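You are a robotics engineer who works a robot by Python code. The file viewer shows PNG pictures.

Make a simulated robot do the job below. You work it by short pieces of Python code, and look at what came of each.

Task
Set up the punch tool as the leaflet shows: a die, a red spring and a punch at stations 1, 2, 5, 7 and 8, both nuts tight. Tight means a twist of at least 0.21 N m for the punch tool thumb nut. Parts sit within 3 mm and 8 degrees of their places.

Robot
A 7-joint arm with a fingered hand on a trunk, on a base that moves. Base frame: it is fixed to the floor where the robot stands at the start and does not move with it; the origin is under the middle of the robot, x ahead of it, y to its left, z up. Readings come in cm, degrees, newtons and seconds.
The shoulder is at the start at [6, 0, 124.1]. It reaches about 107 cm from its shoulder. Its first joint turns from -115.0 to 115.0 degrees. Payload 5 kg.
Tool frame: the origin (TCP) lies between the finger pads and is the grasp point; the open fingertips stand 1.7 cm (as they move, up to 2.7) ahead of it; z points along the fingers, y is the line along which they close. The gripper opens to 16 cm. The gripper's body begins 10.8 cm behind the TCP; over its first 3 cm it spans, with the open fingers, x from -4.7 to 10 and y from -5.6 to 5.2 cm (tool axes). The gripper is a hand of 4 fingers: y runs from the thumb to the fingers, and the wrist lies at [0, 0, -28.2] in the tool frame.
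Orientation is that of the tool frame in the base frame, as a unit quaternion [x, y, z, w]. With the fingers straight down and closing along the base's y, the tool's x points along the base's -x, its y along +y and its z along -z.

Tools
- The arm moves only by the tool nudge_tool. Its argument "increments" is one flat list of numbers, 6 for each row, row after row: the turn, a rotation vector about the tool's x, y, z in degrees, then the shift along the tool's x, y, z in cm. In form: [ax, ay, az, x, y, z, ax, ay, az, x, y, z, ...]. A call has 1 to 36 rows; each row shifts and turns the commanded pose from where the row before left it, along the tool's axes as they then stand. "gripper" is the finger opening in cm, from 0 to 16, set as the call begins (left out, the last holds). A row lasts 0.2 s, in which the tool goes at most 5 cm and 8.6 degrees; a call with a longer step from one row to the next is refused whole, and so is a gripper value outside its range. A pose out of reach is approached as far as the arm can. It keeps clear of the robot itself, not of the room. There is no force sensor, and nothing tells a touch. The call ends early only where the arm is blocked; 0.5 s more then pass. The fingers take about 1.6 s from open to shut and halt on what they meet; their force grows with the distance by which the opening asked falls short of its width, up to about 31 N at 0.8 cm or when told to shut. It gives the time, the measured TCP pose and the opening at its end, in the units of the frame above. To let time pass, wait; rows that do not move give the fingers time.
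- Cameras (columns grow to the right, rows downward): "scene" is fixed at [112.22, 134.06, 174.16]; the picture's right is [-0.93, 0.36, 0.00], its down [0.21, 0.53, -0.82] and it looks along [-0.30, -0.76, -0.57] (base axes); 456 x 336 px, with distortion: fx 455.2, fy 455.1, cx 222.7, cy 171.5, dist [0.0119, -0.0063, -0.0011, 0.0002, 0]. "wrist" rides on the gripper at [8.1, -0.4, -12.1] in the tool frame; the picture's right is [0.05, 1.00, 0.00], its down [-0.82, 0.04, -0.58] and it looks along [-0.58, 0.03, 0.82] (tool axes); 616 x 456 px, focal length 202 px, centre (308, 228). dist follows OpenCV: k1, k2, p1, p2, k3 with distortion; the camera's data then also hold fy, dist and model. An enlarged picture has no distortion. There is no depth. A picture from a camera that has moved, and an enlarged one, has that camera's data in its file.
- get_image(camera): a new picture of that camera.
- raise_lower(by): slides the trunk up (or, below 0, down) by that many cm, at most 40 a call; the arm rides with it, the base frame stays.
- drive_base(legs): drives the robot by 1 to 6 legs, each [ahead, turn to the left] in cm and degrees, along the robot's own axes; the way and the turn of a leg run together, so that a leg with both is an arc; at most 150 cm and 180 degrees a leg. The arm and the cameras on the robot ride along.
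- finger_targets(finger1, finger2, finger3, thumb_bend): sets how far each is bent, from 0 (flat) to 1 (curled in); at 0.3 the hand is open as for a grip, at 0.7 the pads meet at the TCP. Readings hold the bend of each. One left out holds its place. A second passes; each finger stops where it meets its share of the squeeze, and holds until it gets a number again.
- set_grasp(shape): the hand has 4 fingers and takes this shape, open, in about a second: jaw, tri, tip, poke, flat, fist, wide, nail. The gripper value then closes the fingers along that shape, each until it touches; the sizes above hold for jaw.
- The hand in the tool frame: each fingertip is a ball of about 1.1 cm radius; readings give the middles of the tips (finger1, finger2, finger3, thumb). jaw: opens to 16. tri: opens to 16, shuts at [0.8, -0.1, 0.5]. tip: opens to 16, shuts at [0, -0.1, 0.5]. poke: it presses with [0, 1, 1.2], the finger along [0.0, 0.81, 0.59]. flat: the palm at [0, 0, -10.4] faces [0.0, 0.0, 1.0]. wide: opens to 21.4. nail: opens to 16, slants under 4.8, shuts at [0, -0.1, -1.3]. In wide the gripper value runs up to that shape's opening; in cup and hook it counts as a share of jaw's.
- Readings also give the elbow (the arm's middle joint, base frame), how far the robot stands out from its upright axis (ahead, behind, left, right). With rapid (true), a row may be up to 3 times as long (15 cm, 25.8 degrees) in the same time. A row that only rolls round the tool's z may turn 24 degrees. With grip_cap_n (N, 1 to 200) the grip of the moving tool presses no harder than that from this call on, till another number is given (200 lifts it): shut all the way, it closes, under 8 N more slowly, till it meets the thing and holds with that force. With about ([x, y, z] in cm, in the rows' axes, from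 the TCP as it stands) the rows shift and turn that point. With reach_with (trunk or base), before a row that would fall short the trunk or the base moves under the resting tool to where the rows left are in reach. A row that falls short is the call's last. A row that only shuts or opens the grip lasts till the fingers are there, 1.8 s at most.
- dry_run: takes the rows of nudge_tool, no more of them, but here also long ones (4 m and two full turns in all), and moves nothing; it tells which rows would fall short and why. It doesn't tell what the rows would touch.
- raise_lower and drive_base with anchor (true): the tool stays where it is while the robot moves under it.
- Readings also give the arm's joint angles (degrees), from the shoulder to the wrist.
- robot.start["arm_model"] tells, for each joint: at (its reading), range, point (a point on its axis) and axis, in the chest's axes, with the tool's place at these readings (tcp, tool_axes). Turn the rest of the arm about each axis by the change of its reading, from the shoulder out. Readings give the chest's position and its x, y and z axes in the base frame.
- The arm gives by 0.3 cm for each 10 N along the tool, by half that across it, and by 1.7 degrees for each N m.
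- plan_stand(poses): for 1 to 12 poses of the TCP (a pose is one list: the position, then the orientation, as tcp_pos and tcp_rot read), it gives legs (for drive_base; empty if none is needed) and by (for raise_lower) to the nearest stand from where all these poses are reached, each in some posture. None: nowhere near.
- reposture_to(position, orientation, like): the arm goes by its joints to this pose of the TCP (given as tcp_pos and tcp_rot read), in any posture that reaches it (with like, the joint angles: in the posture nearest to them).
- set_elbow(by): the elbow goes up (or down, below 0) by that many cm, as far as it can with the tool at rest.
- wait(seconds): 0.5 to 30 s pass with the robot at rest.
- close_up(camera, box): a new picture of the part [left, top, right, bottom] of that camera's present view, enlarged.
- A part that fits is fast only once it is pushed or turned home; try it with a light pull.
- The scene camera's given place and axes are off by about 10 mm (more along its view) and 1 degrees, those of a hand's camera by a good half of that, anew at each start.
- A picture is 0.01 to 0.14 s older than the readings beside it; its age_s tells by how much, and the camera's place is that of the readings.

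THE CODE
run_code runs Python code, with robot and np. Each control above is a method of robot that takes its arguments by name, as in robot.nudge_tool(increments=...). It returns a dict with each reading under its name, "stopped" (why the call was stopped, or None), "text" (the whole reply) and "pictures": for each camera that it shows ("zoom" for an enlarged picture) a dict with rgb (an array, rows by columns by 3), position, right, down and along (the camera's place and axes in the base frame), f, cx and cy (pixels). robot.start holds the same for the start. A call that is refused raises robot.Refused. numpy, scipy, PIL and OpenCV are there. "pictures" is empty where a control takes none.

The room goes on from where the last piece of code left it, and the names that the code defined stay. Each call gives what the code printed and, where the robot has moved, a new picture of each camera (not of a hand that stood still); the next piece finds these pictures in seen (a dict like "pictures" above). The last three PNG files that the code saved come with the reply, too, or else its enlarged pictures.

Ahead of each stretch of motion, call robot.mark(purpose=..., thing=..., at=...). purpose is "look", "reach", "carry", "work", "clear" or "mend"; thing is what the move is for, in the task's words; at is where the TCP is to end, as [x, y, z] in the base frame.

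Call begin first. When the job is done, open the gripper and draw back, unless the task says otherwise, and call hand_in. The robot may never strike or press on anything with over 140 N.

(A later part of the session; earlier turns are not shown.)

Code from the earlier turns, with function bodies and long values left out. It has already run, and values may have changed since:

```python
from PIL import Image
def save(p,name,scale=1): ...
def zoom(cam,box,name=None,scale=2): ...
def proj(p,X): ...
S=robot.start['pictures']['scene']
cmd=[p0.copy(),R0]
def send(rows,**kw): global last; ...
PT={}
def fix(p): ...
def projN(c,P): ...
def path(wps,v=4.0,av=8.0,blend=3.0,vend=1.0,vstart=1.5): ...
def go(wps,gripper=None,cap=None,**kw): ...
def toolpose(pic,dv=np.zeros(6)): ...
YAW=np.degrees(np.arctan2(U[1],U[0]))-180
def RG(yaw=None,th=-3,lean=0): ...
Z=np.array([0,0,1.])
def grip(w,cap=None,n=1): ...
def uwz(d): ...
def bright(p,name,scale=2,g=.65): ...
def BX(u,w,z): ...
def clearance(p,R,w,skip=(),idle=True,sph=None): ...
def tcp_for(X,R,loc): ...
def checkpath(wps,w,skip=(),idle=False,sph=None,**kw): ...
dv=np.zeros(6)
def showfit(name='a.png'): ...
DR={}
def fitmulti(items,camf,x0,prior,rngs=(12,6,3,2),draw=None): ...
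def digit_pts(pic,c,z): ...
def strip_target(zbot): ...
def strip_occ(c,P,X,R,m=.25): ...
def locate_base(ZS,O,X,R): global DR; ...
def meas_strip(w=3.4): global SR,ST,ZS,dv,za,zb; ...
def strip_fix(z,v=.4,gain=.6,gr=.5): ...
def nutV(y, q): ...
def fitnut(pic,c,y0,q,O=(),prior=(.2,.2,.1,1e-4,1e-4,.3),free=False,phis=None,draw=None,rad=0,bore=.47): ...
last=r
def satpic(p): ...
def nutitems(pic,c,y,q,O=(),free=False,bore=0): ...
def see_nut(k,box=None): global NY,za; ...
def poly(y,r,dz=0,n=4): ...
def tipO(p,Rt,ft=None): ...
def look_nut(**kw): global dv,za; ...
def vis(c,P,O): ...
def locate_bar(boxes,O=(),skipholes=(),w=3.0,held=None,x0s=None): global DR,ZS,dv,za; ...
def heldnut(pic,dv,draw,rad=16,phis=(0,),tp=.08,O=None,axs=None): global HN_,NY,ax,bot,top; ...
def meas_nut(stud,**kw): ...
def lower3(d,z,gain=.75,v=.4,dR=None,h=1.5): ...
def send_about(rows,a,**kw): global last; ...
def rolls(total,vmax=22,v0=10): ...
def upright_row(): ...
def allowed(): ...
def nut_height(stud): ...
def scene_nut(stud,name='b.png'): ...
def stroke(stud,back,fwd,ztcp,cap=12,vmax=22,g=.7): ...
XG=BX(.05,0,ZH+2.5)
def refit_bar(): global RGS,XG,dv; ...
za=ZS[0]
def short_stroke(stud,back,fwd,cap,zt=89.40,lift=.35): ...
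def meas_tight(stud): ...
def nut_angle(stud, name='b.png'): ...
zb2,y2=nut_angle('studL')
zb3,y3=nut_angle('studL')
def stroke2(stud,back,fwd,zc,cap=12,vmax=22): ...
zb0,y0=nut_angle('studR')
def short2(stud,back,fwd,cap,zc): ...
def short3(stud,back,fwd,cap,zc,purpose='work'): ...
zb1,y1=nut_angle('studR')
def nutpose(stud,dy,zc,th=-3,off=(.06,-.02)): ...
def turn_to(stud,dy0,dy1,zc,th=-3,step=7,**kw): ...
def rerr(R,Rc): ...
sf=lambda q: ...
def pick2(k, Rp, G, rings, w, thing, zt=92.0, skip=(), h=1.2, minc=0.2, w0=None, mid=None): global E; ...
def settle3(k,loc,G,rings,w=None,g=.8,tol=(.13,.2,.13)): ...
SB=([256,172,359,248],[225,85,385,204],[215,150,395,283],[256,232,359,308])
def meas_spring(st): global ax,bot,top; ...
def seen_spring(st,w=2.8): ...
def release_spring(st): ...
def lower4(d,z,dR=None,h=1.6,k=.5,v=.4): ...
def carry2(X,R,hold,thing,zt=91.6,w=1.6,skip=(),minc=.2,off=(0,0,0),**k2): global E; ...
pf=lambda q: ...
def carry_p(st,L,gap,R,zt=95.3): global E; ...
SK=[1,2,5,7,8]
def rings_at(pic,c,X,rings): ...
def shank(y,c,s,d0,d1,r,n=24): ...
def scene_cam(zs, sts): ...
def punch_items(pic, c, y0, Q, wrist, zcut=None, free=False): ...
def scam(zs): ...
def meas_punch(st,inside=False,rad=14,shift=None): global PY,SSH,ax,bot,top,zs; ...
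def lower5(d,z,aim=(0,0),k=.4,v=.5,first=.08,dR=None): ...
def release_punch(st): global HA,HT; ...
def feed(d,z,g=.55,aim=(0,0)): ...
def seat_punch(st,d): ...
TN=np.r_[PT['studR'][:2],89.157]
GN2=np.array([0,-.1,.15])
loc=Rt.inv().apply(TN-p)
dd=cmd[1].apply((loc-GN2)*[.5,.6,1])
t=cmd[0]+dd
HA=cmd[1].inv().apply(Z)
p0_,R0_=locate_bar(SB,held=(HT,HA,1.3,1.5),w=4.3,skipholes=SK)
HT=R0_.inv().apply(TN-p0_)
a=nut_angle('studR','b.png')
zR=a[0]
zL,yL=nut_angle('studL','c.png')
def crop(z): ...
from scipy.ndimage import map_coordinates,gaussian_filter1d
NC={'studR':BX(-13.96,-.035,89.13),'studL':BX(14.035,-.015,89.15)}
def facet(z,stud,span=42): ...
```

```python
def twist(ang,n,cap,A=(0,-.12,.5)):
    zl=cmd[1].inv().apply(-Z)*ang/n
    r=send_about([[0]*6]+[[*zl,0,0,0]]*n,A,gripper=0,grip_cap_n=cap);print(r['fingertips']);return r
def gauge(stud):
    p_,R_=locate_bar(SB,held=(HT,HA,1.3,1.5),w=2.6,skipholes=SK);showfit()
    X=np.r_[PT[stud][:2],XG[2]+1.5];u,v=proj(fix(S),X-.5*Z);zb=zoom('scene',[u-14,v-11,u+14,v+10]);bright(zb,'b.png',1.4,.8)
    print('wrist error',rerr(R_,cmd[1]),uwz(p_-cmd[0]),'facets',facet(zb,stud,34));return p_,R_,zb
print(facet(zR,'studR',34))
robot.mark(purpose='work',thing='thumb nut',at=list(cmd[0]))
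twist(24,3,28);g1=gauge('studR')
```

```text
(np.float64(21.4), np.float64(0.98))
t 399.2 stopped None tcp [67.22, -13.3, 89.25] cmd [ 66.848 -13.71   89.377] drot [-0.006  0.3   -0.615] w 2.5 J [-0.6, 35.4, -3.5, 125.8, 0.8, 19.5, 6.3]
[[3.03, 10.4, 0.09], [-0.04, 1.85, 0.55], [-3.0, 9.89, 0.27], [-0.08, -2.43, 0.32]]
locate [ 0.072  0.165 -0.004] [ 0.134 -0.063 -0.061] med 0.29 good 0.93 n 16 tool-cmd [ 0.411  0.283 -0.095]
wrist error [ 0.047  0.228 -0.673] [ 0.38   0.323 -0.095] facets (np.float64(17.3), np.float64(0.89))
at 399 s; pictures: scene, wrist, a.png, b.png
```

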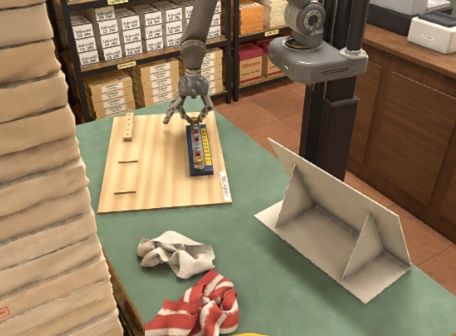

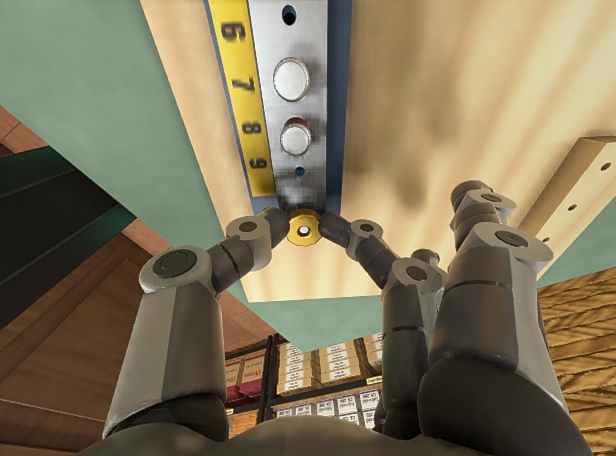

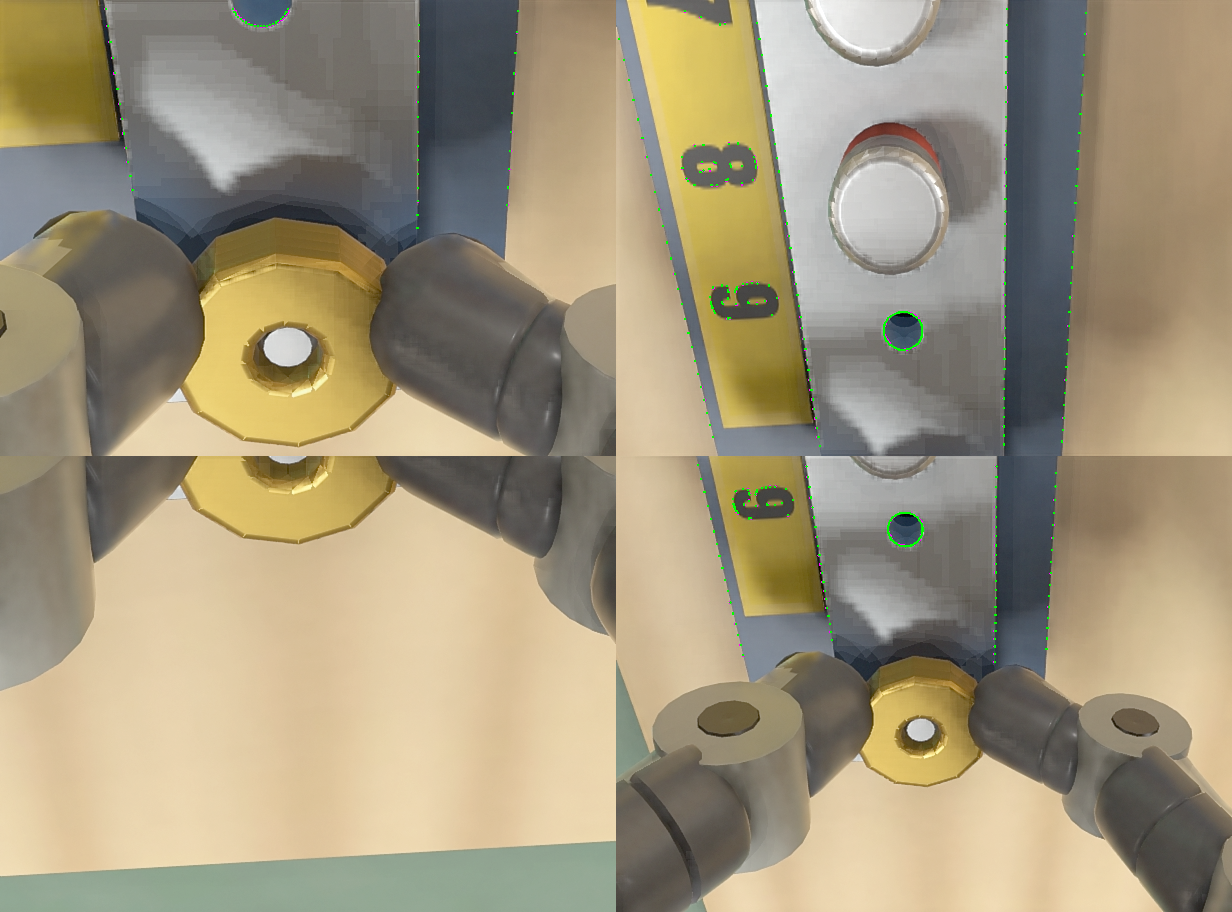

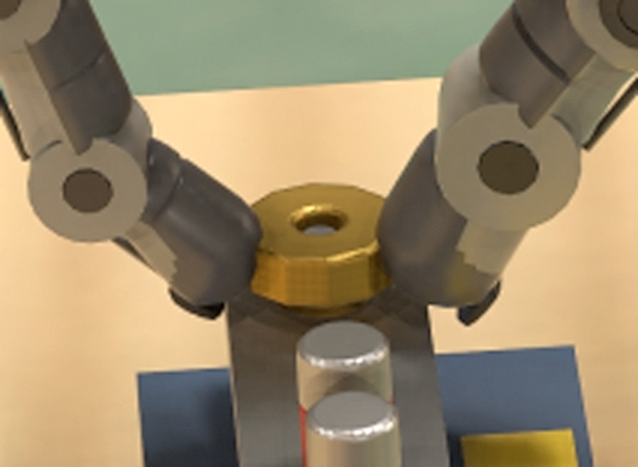

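```python
robot.mark(purpose='clear',thing='thumb nut',at=list(cmd[0]))
grip(4.3);g2=gauge('studR');print('spring back',rerr(g2[1],g1[1]),uwz(g2[0]-g1[0]))
```

```text
t 400.7 stopped None tcp [67.04, -13.79, 89.27] cmd [ 66.848 -13.71   89.377] drot [ 0.029  0.039 -0.207] w 4.3 J [-0.5, 35.3, -3.8, 125.9, 0.7, 19.6, 6.4]
[[2.96, 12.56, -1.42], [0.05, 3.16, 0.68], [-3.01, 12.28, -1.31], [-0.07, -3.34, 0.43]] [0.01, 0.59, 0.03, 0.59]
locate [0.066 0.095 0.002] [ 0.06  -0.109 -0.078] med 0.31 good 0.97 n 15 tool-cmd [ 0.234 -0.133 -0.077]
wrist error [ 0.131  0.03  -0.373] [-0.068  0.26  -0.077] facets (np.float64(17.9), np.float64(0.96))
spring back [ 0.085 -0.198  0.301] [-0.448 -0.063  0.019]
at 401 s; pictures: scene, wrist, a.png, b.png
```

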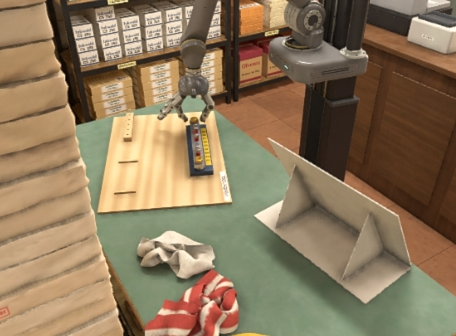

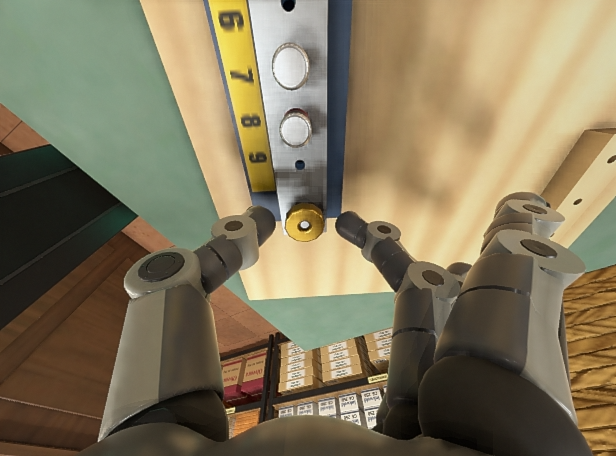

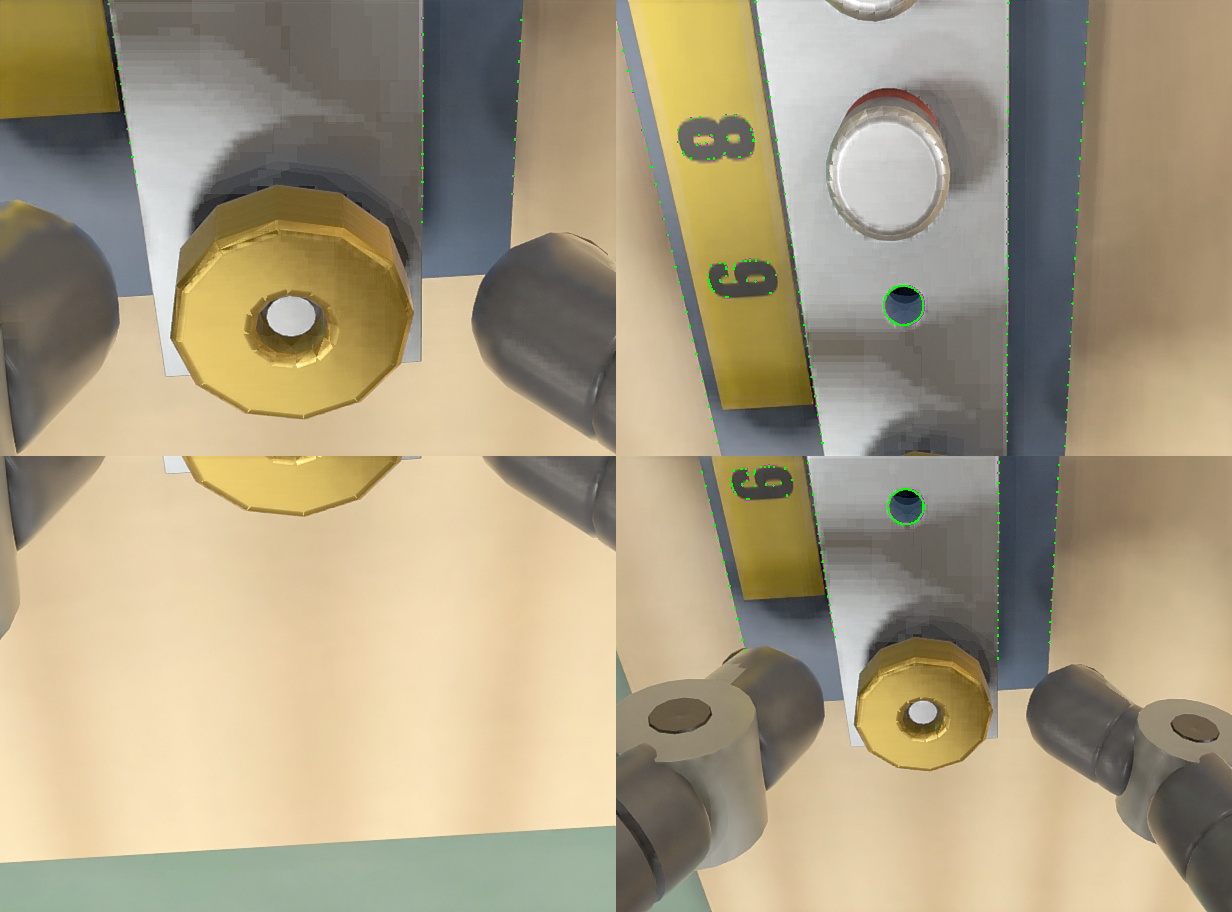

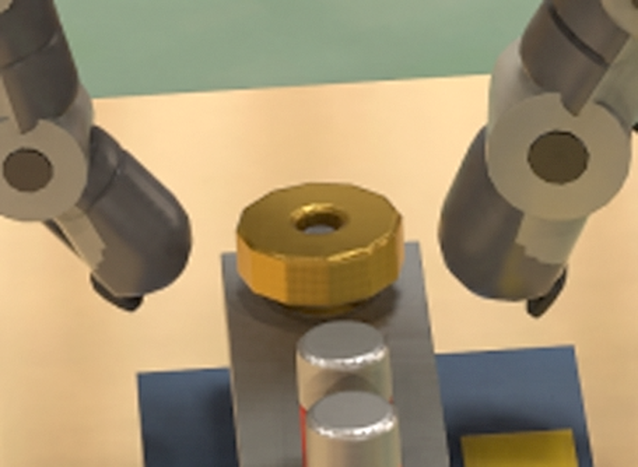

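```python
EM=np.array([.06,-.14,-.16]);E=EM.copy()
Rn=RG(YAW+12,-2);TN=np.r_[PT['studL'][:2],89.157];tgt=tcp_for(TN,Rn,GN2);up=cmd[0].copy();up[2]=94.3
wps=[(up,cmd[1]),(np.r_[tgt[:2],94.3],Rn),(tgt+1.6*Z,Rn)]
c=checkpath(wps,4.3,skip=('studL','studR'),idle=False);assert c[0]>.3
print([clearance(tgt+E,RG(YAW+a,-2),w_,skip=('onL','studL','bar','sL')) for a in(12,0,-12) for w_ in(2.3,4.3)])
robot.mark(purpose='reach',thing='thumb nut',at=list(tgt));r=go(wps);print(allowed())
locate_bar(SB,held=(np.array([0,-.1,1.75]),np.array([0,0,-1.]),1.3,1.5),w=4.3,skipholes=SK);p,Rt=toolpose(za,dv);loc=Rt.inv().apply(TN-p);print(loc);assert np.abs(loc-[0,-.1,1.75]).max()<.5
dd=cmd[1].apply((loc-GN2)*[.5,.6,1]);t=cmd[0]+dd
go([(np.r_[t[:2],cmd[0][2]+.4*dd[2]],cmd[1]),(t,cmd[1])],v=.8,vstart=.6,vend=.5,blend=.3)
HT=np.array([0,-.1,.15]);HA=cmd[1].inv().apply(Z);g0=gauge('studL');print('nut in tool',g0[1].inv().apply(TN-g0[0]))
```

```text
path clearance (0.69, 'onR', 0) every row is in reach
[(2.03, 'on1'), (2.36, 'blue'), (2.4, 'blue'), (2.36, 'blue'), (2.3, 'on1'), (2.36, 'blue')]
t 403.4 stopped None tcp [74.31, 13.65, 90.9] cmd [74.267 13.395 91.07 ] drot [ 0.135 -0.034  0.095] w 4.29 J [-29.0, 43.5, -2.3, 102.7, -8.3, 37.3, 18.4]
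["joints allow a turn about the tool's z of: [220.0, -230.0]"]
locate [-0.065 -0.127  0.022] [-0.041  0.015 -0.094] med 0.28 good 0.80 n 21 tool-cmd [ 0.119  0.066 -0.264]
[-0.203 -0.201  1.644]
t 404.2 stopped None tcp [74.39, 13.26, 89.46] cmd [74.253 13.294 89.576] drot [ 0.135 -0.034  0.095] w 4.29 J [-28.6, 44.9, -2.2, 102.6, -7.9, 35.7, 18.6]
locate [ 0.018 -0.197  0.035] [-0.038 -0.021 -0.107] med 0.24 good 0.83 n 17 tool-cmd [ 0.137 -0.105 -0.078]
wrist error [-0.021 -0.075 -0.019] [-0.066  0.159 -0.078] facets (np.float64(2.7), np.float64(0.98))
nut in tool [ 0.063 -0.173  0.334]
at 404 s; pictures: scene, wrist, a.png, b.png
```

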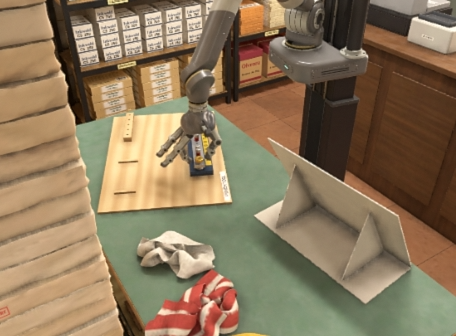

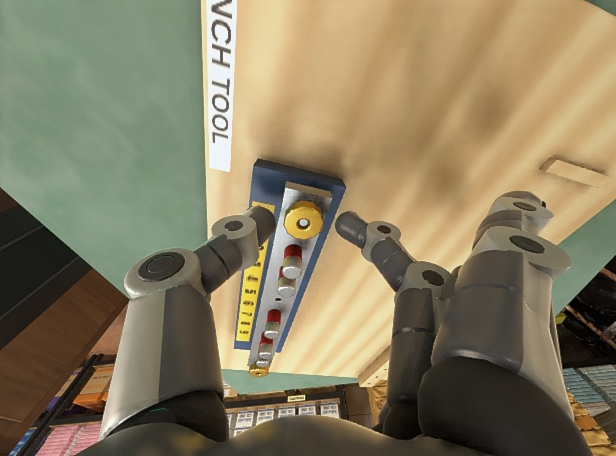

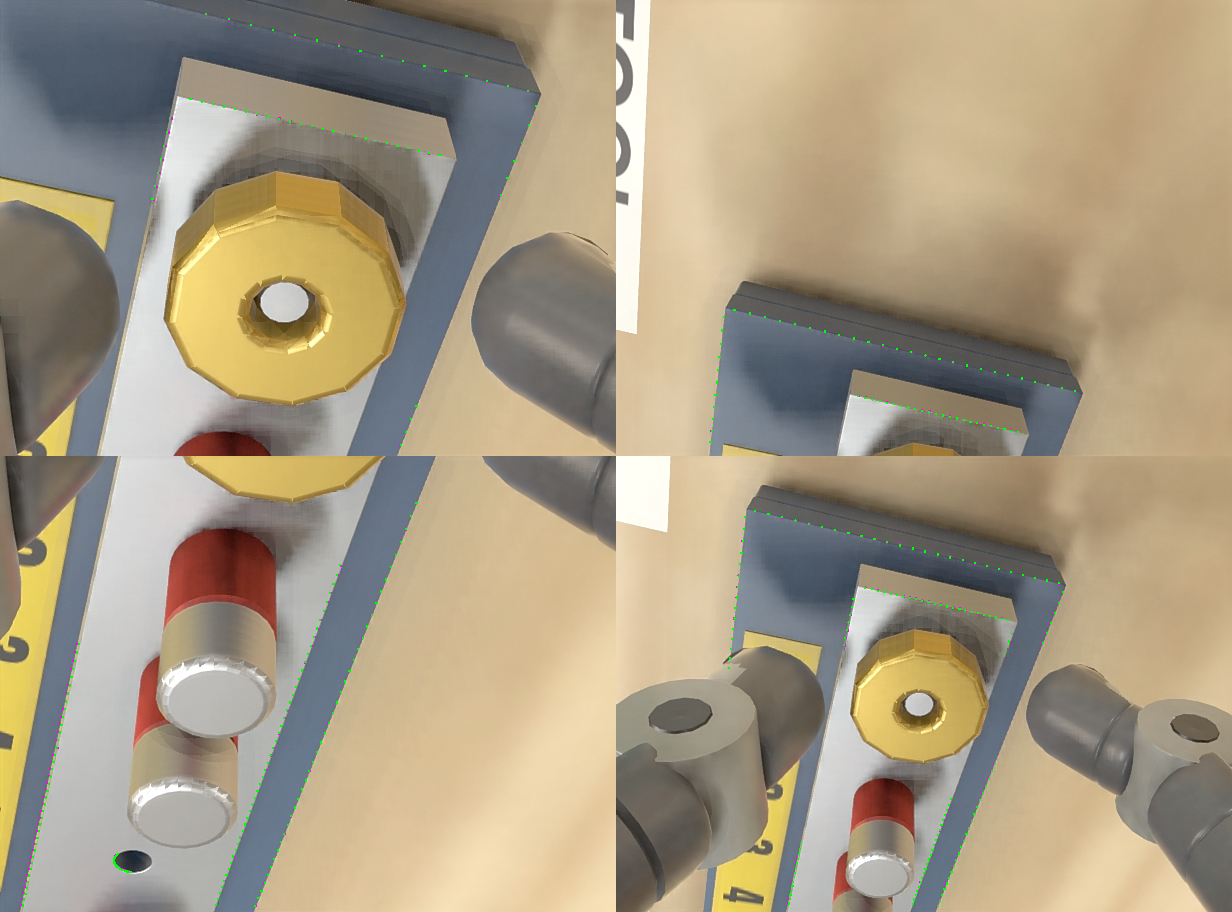

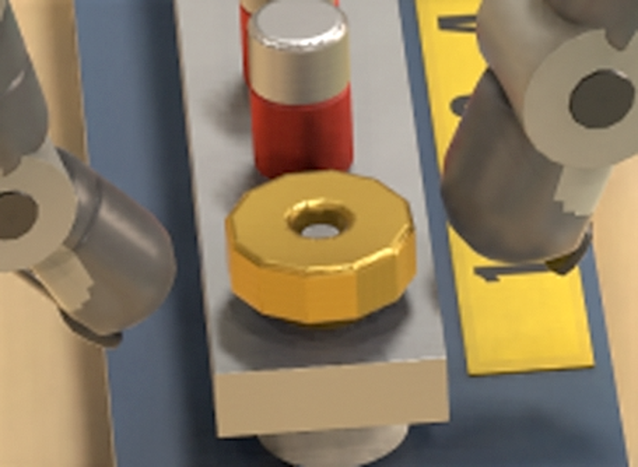

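```python
robot.mark(purpose='work',thing='thumb nut',at=list(cmd[0]-.17*Z))
send([[0,0,0,.02,-.04,.17]]);g0=gauge('studL');HT=g0[1].inv().apply(TN-g0[0]);print('nut in tool',HT);assert HT[2]<.27
twist(24,3,28);g1=gauge('studL')
```

```text
t 404.7 stopped None tcp [74.32, 13.25, 89.45] cmd [74.22  13.316 89.404] drot [ 0.135 -0.034  0.095] w 4.29 J [-28.7, 45.0, -2.2, 102.6, -7.8, 35.5, 18.6]
locate [-0.058 -0.14   0.019] [ 0.119 -0.019 -0.077] med 0.26 good 0.81 n 18 tool-cmd [ 0.181 -0.091  0.01 ]
wrist error [-0.084 -0.053 -0.029] [-0.041  0.198  0.01 ] facets (np.float64(2.7), np.float64(0.98))
nut in tool [ 0.026 -0.18   0.251]
t 407.0 stopped None tcp [74.23, 13.24, 89.49] cmd [74.209 13.275 89.404] drot [ 0.152 -0.053 -0.23 ] w 2.49 J [-33.7, 45.6, -8.3, 102.2, -0.9, 36.7, 36.6]
[[3.02, 10.53, -0.01], [-0.01, 2.15, 0.61], [-2.98, 9.57, 0.36], [0.02, -2.51, 0.24]]
locate [ 0.033 -0.438  0.035] [-0.111  0.052 -0.013] med 0.25 good 0.91 n 19 tool-cmd [ 0.053 -0.139 -0.008]
wrist error [-0.173  0.135 -0.384] [-0.12   0.087 -0.008] facets (np.float64(23.7), np.float64(0.97))
at 407 s; pictures: scene, wrist, a.png, b.png
```

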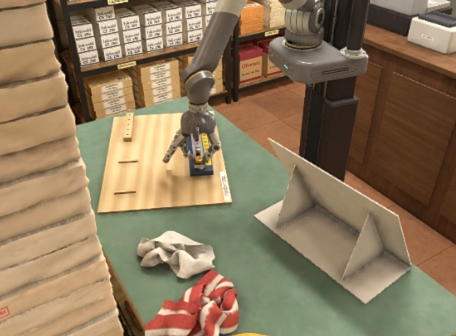

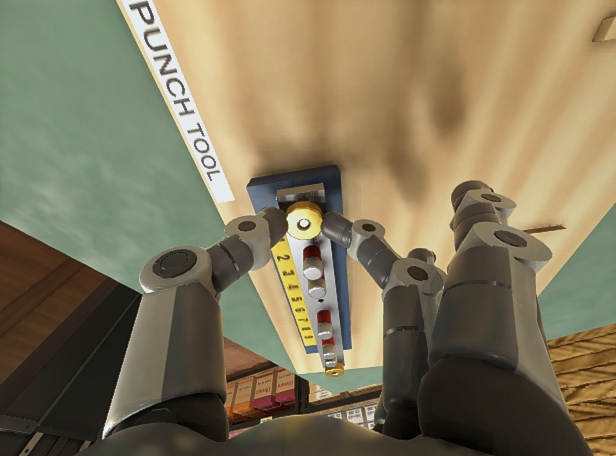

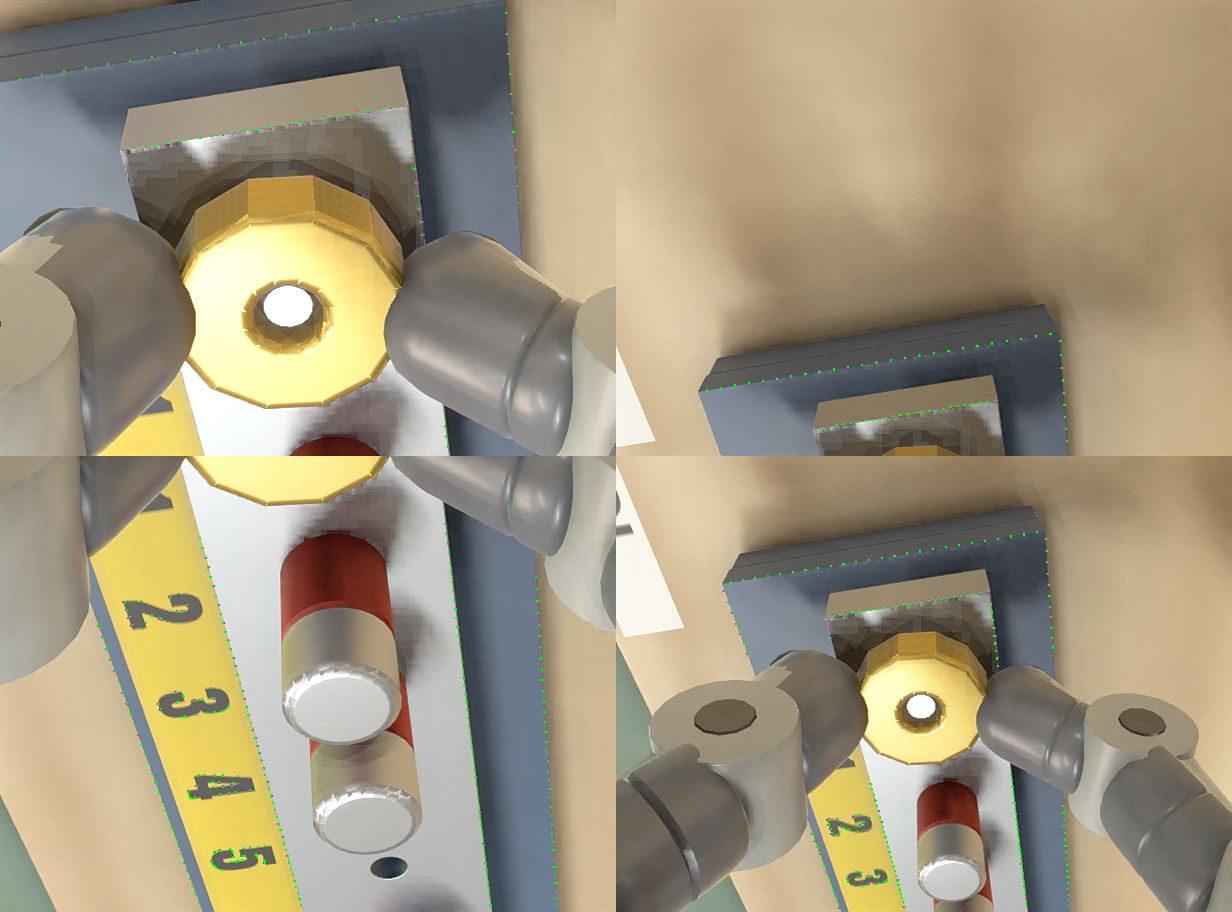

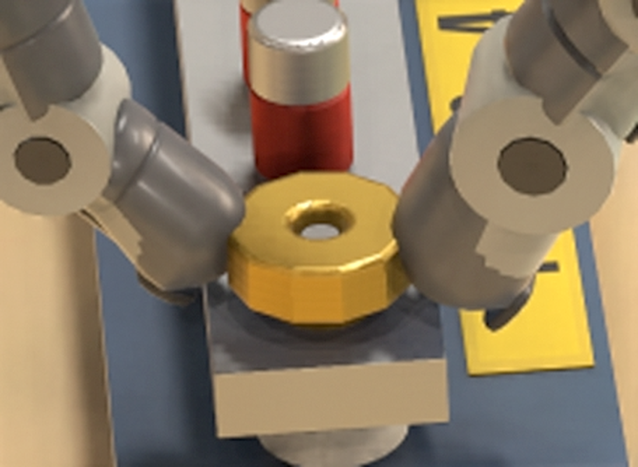

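```python
robot.mark(purpose='work',thing='thumb nut',at=list(cmd[0]+.7*Z))
f0=np.array(last['fingertips']);z0=last['tcp_pos'][2]
r=send([[0,0,0,*cmd[1].inv().apply(.7/3*Z)]]*3);g3=gauge('studL')
print('hand rose (camera)',g3[0][2]-g1[0][2],'(reading)',r['tcp_pos'][2]-z0,'tips',np.array(r['fingertips'])[[1,3]],f0[[1,3]])
```

```text
t 408.1 stopped None tcp [74.47, 13.2, 90.42] cmd [74.209 13.275 90.104] drot [ 0.033  0.144 -0.324] w 2.06 J [-33.8, 44.5, -8.6, 102.3, -1.3, 37.6, 36.4]
locate [ 0.15  -0.479  0.046] [-0.032 -0.069  0.002] med 0.26 good 0.88 n 22 tool-cmd [ 0.312 -0.164  0.316]
wrist error [-0.381  0.374 -0.364] [-0.077  0.344  0.316] facets (np.float64(24.4), np.float64(0.96))
hand rose (camera) 1.0248116179760274 (reading) 0.9300000000000068 tips [[-0.02  1.35  0.35]
 [ 0.03 -1.67  0.07]] [[-0.01  2.15  0.61]
 [ 0.02 -2.51  0.24]]
at 408 s; pictures: scene, wrist, a.png, b.png
```

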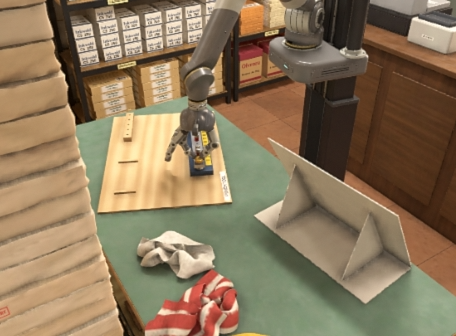

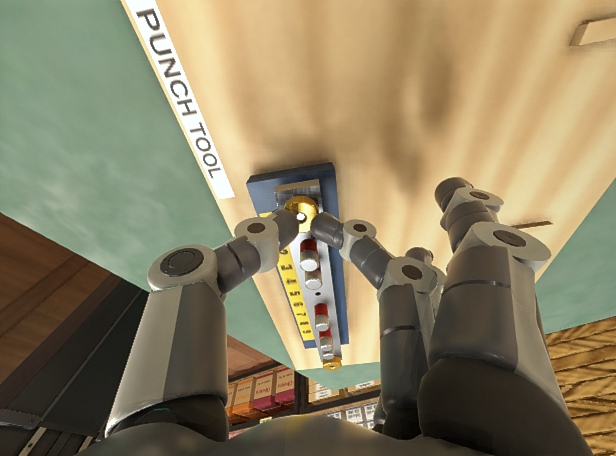

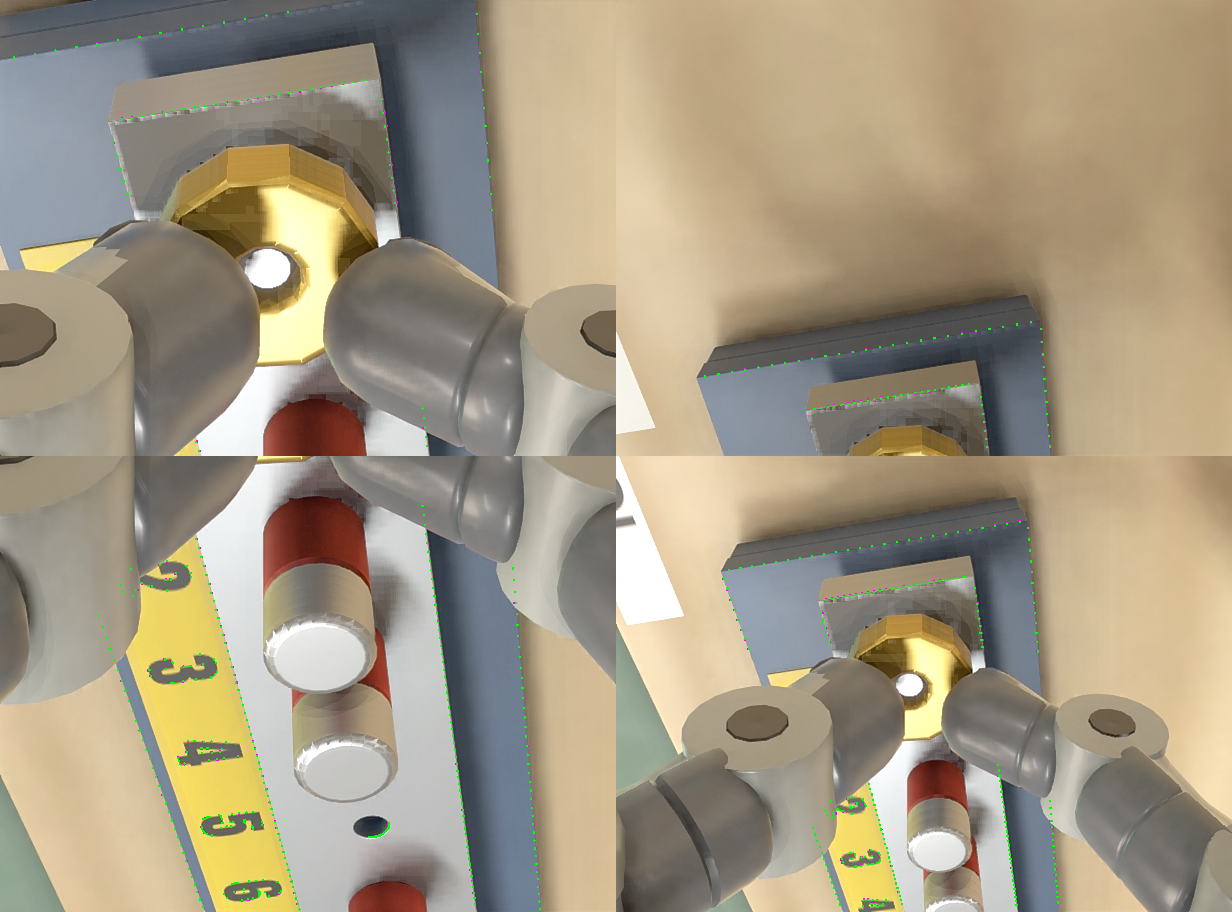

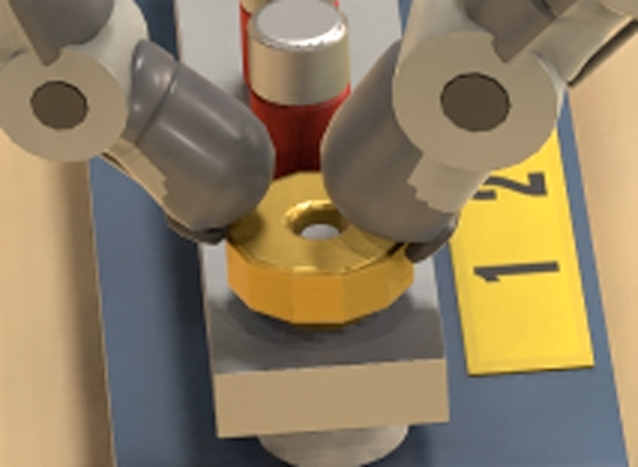

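```python
robot.mark(purpose='mend',thing='thumb nut',at=[*PT['studL'][:2],89.22])
E=np.array([.1,-.11,-.06]);Rn=RG(YAW+12,-3.5);tgt=tcp_for(TN,Rn,np.array([0,-.1,.06]))
rows=[[0]*6]+path([(np.r_[tgt[:2],cmd[0][2]-.2],RG(YAW+4,-3)),(tgt,Rn)],v=.8,vstart=.6,vend=.4,blend=.3,av=7)
send(rows,gripper=4.2);HT=np.array([0,-.1,.06]);HA=cmd[1].inv().apply(Z)
g0=gauge('studL');HT=g0[1].inv().apply(TN-g0[0]);print('nut in tool',HT)
```

```text
t 410.2 stopped None tcp [74.33, 13.34, 89.15] cmd [74.228 13.365 89.283] drot [ 0.016  0.017 -0.228] w 4.15 J [-29.6, 44.8, -2.9, 103.8, -7.6, 32.9, 20.0]
locate [-0.192 -0.177 -0.267] [ 0.113  0.177 -0.055] med 0.22 good 0.89 n 16 tool-cmd [ 0.18  -0.105 -0.041]
wrist error [-0.084 -0.262  0.108] [-0.055  0.201 -0.041] facets (np.float64(24.4), np.float64(0.97))
nut in tool [-0.009 -0.18   0.074]
at 410 s; pictures: scene, wrist, a.png, b.png
```

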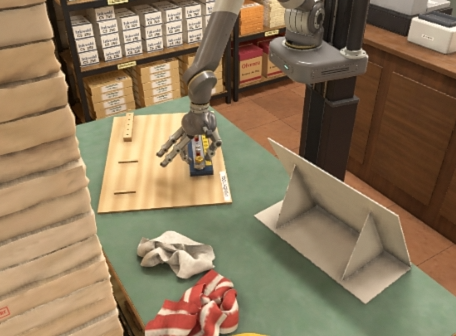

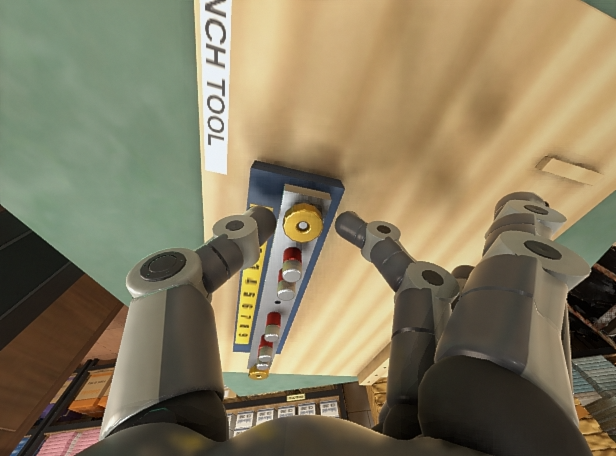

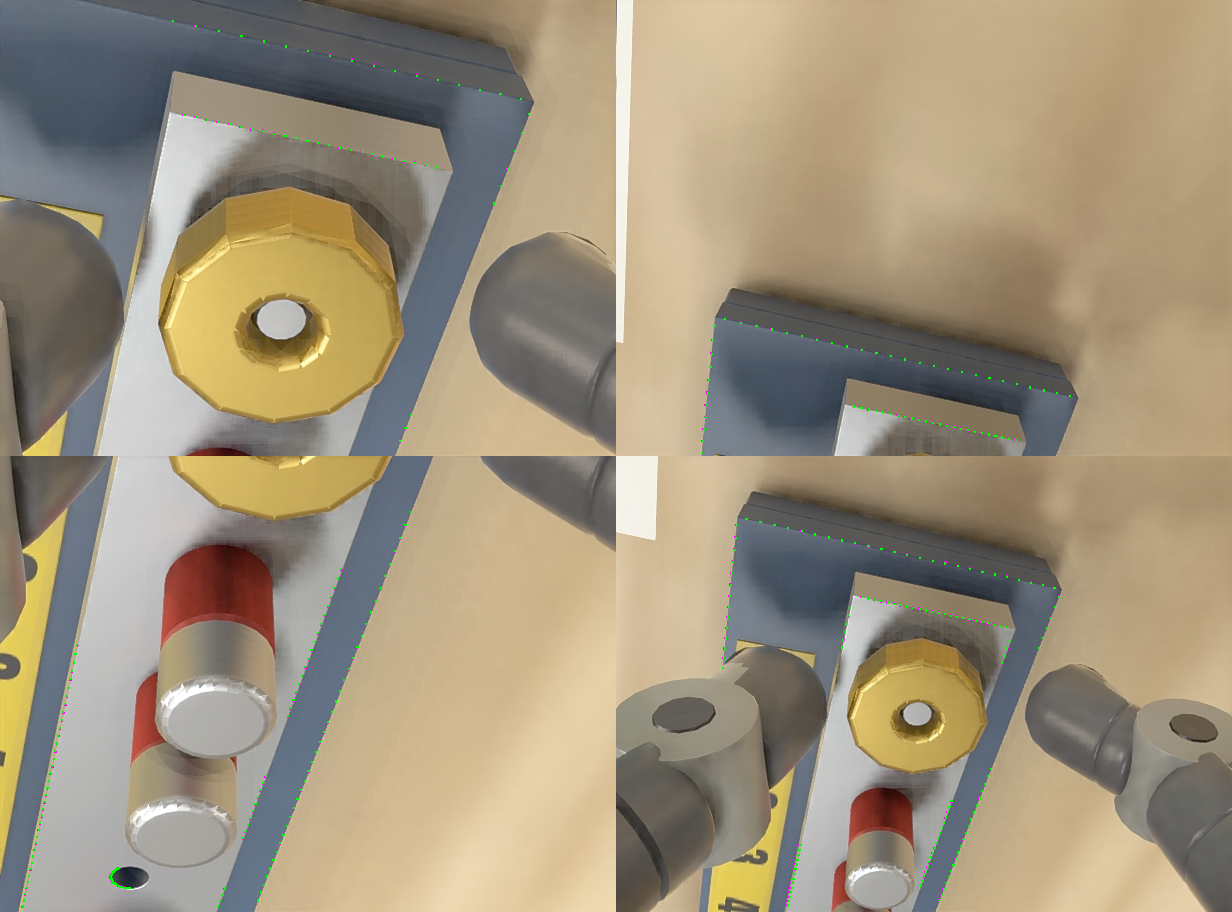

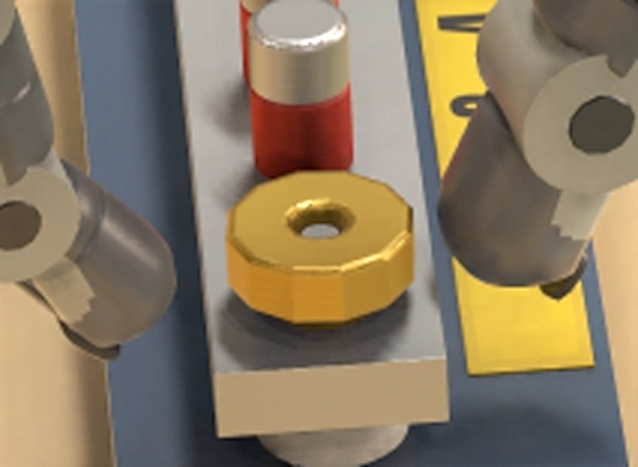

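```python
robot.mark(purpose='work',thing='thumb nut',at=list(cmd[0]))
grip(0,200);g1=gauge('studL')
zl=cmd[1].inv().apply(-Z);r=send_about([[*(zl*3),0,0,0]]*2,(0,-.12,.5));print(r['fingertips']);g2=gauge('studL')
```

```text
t 411.9 stopped None tcp [74.28, 13.31, 89.19] cmd [74.228 13.365 89.283] drot [ 0.014  0.019 -0.307] w 2.17 J [-29.6, 44.8, -2.9, 103.8, -7.7, 33.1, 19.8]
[[2.99, 10.95, -0.24], [-0.07, 1.58, 0.52], [-3.03, 10.95, -0.23], [-0.02, -2.23, 0.25]] [0.15, 0.67, 0.15, 0.64]
locate [0.01  0.143 0.03 ] [ 0.17  -0.001  0.014] med 0.23 good 0.85 n 16 tool-cmd [ 0.165 -0.137  0.03 ]
wrist error [ 0.222 -0.013 -0.303] [-0.09   0.195  0.03 ] facets (np.float64(18.8), np.float64(0.88))
t 412.8 stopped None tcp [74.34, 13.28, 89.24] cmd [74.227 13.356 89.283] drot [ 0.254  0.106 -0.457] w 2.18 J [-31.0, 44.9, -4.5, 103.7, -6.0, 33.5, 24.3]
[[2.98, 10.08, 0.28], [-0.07, 1.58, 0.52], [-2.98, 9.84, 0.31], [-0.02, -2.23, 0.25]]
locate [ 0.119  0.047 -0.104] [ 0.128  0.001 -0.014] med 0.20 good 0.90 n 17 tool-cmd [ 0.144 -0.139 -0.012]
wrist error [ 0.236  0.098 -0.454] [-0.097  0.175 -0.012] facets (np.float64(16.8), np.float64(0.98))
at 413 s; pictures: scene, wrist, a.png, b.png
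```

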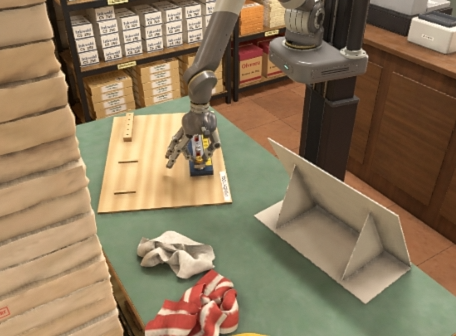

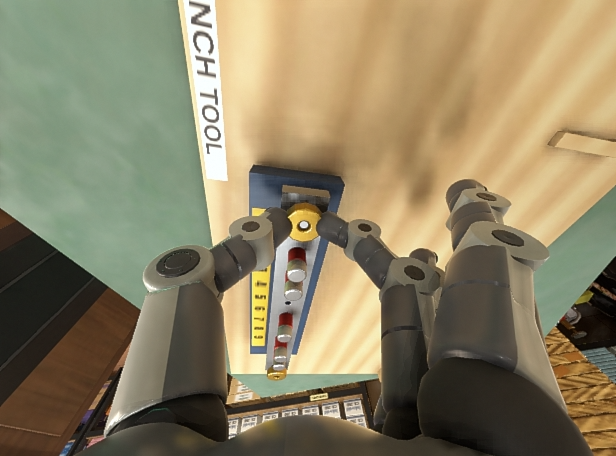

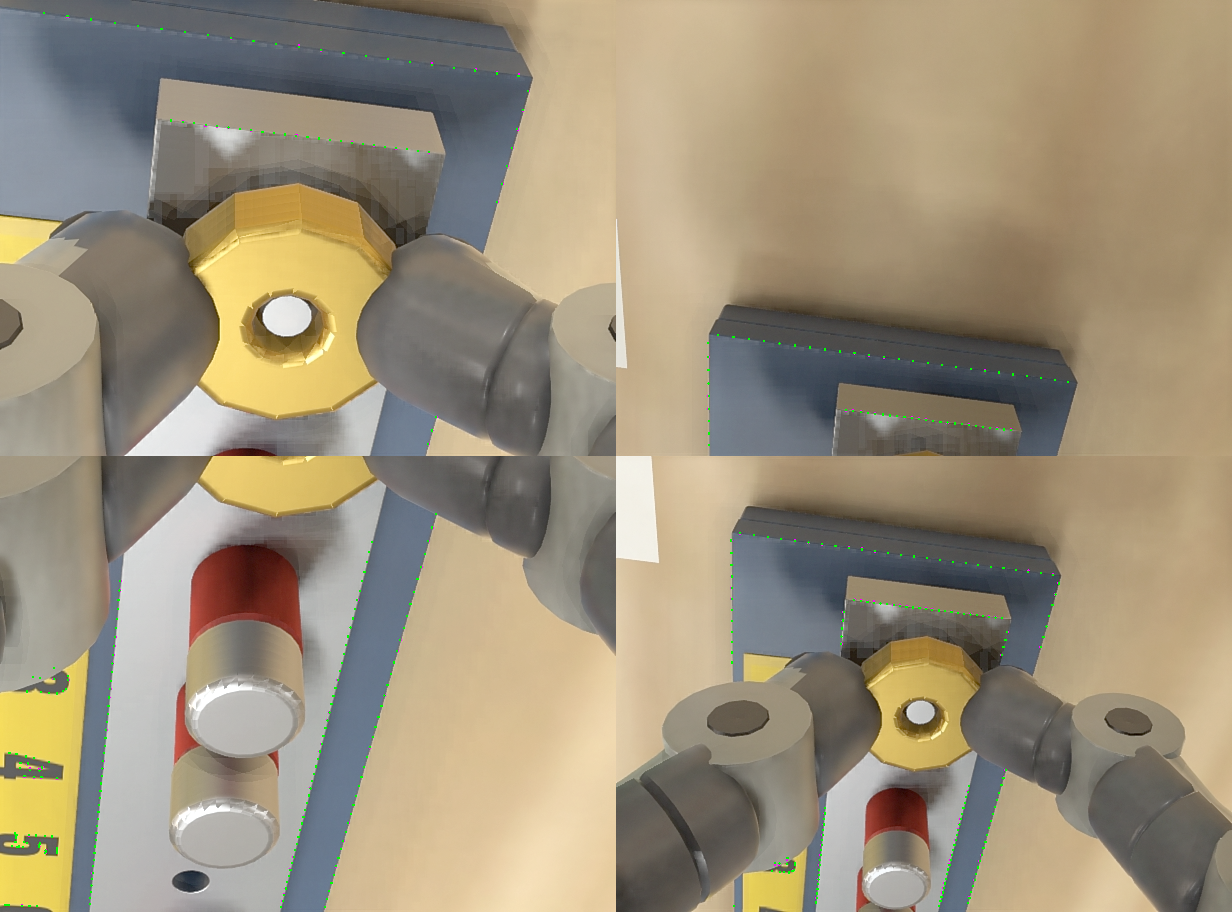

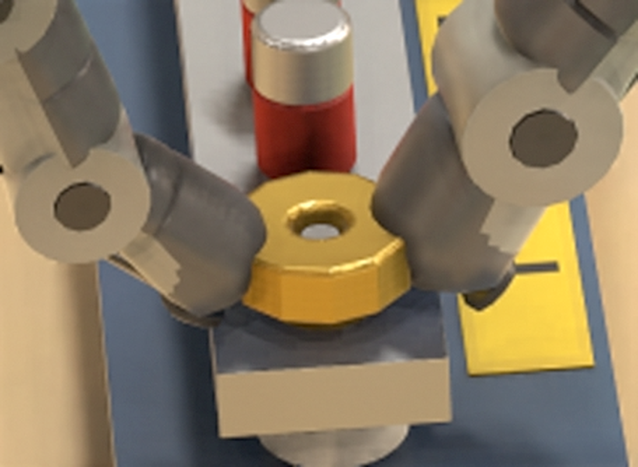

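```python
r=send_about([[*(zl*9),0,0,0]]*2,(0,-.12,.5));print(r['fingertips']);g3=gauge('studL')
```

```text
t 413.7 stopped None tcp [74.16, 13.04, 89.13] cmd [74.218 13.329 89.283] drot [ 0.062 -0.089 -0.074] w 2.17 J [-35.6, 45.5, -9.8, 103.2, -0.9, 35.0, 38.4]
[[3.02, 9.84, 0.35], [-0.07, 1.58, 0.52], [-3.01, 9.53, 0.42], [-0.02, -2.23, 0.25]]
locate [0.128 0.223 0.262] [-0.004  0.023 -0.219] med 0.25 good 0.93 n 19 tool-cmd [ 0.032 -0.313 -0.044]
wrist error [ 0.307 -0.153 -0.38 ] [-0.295  0.112 -0.044] facets (np.float64(14.2), np.float64(0.99))
at 414 s; pictures: scene, wrist, a.png, b.png
```

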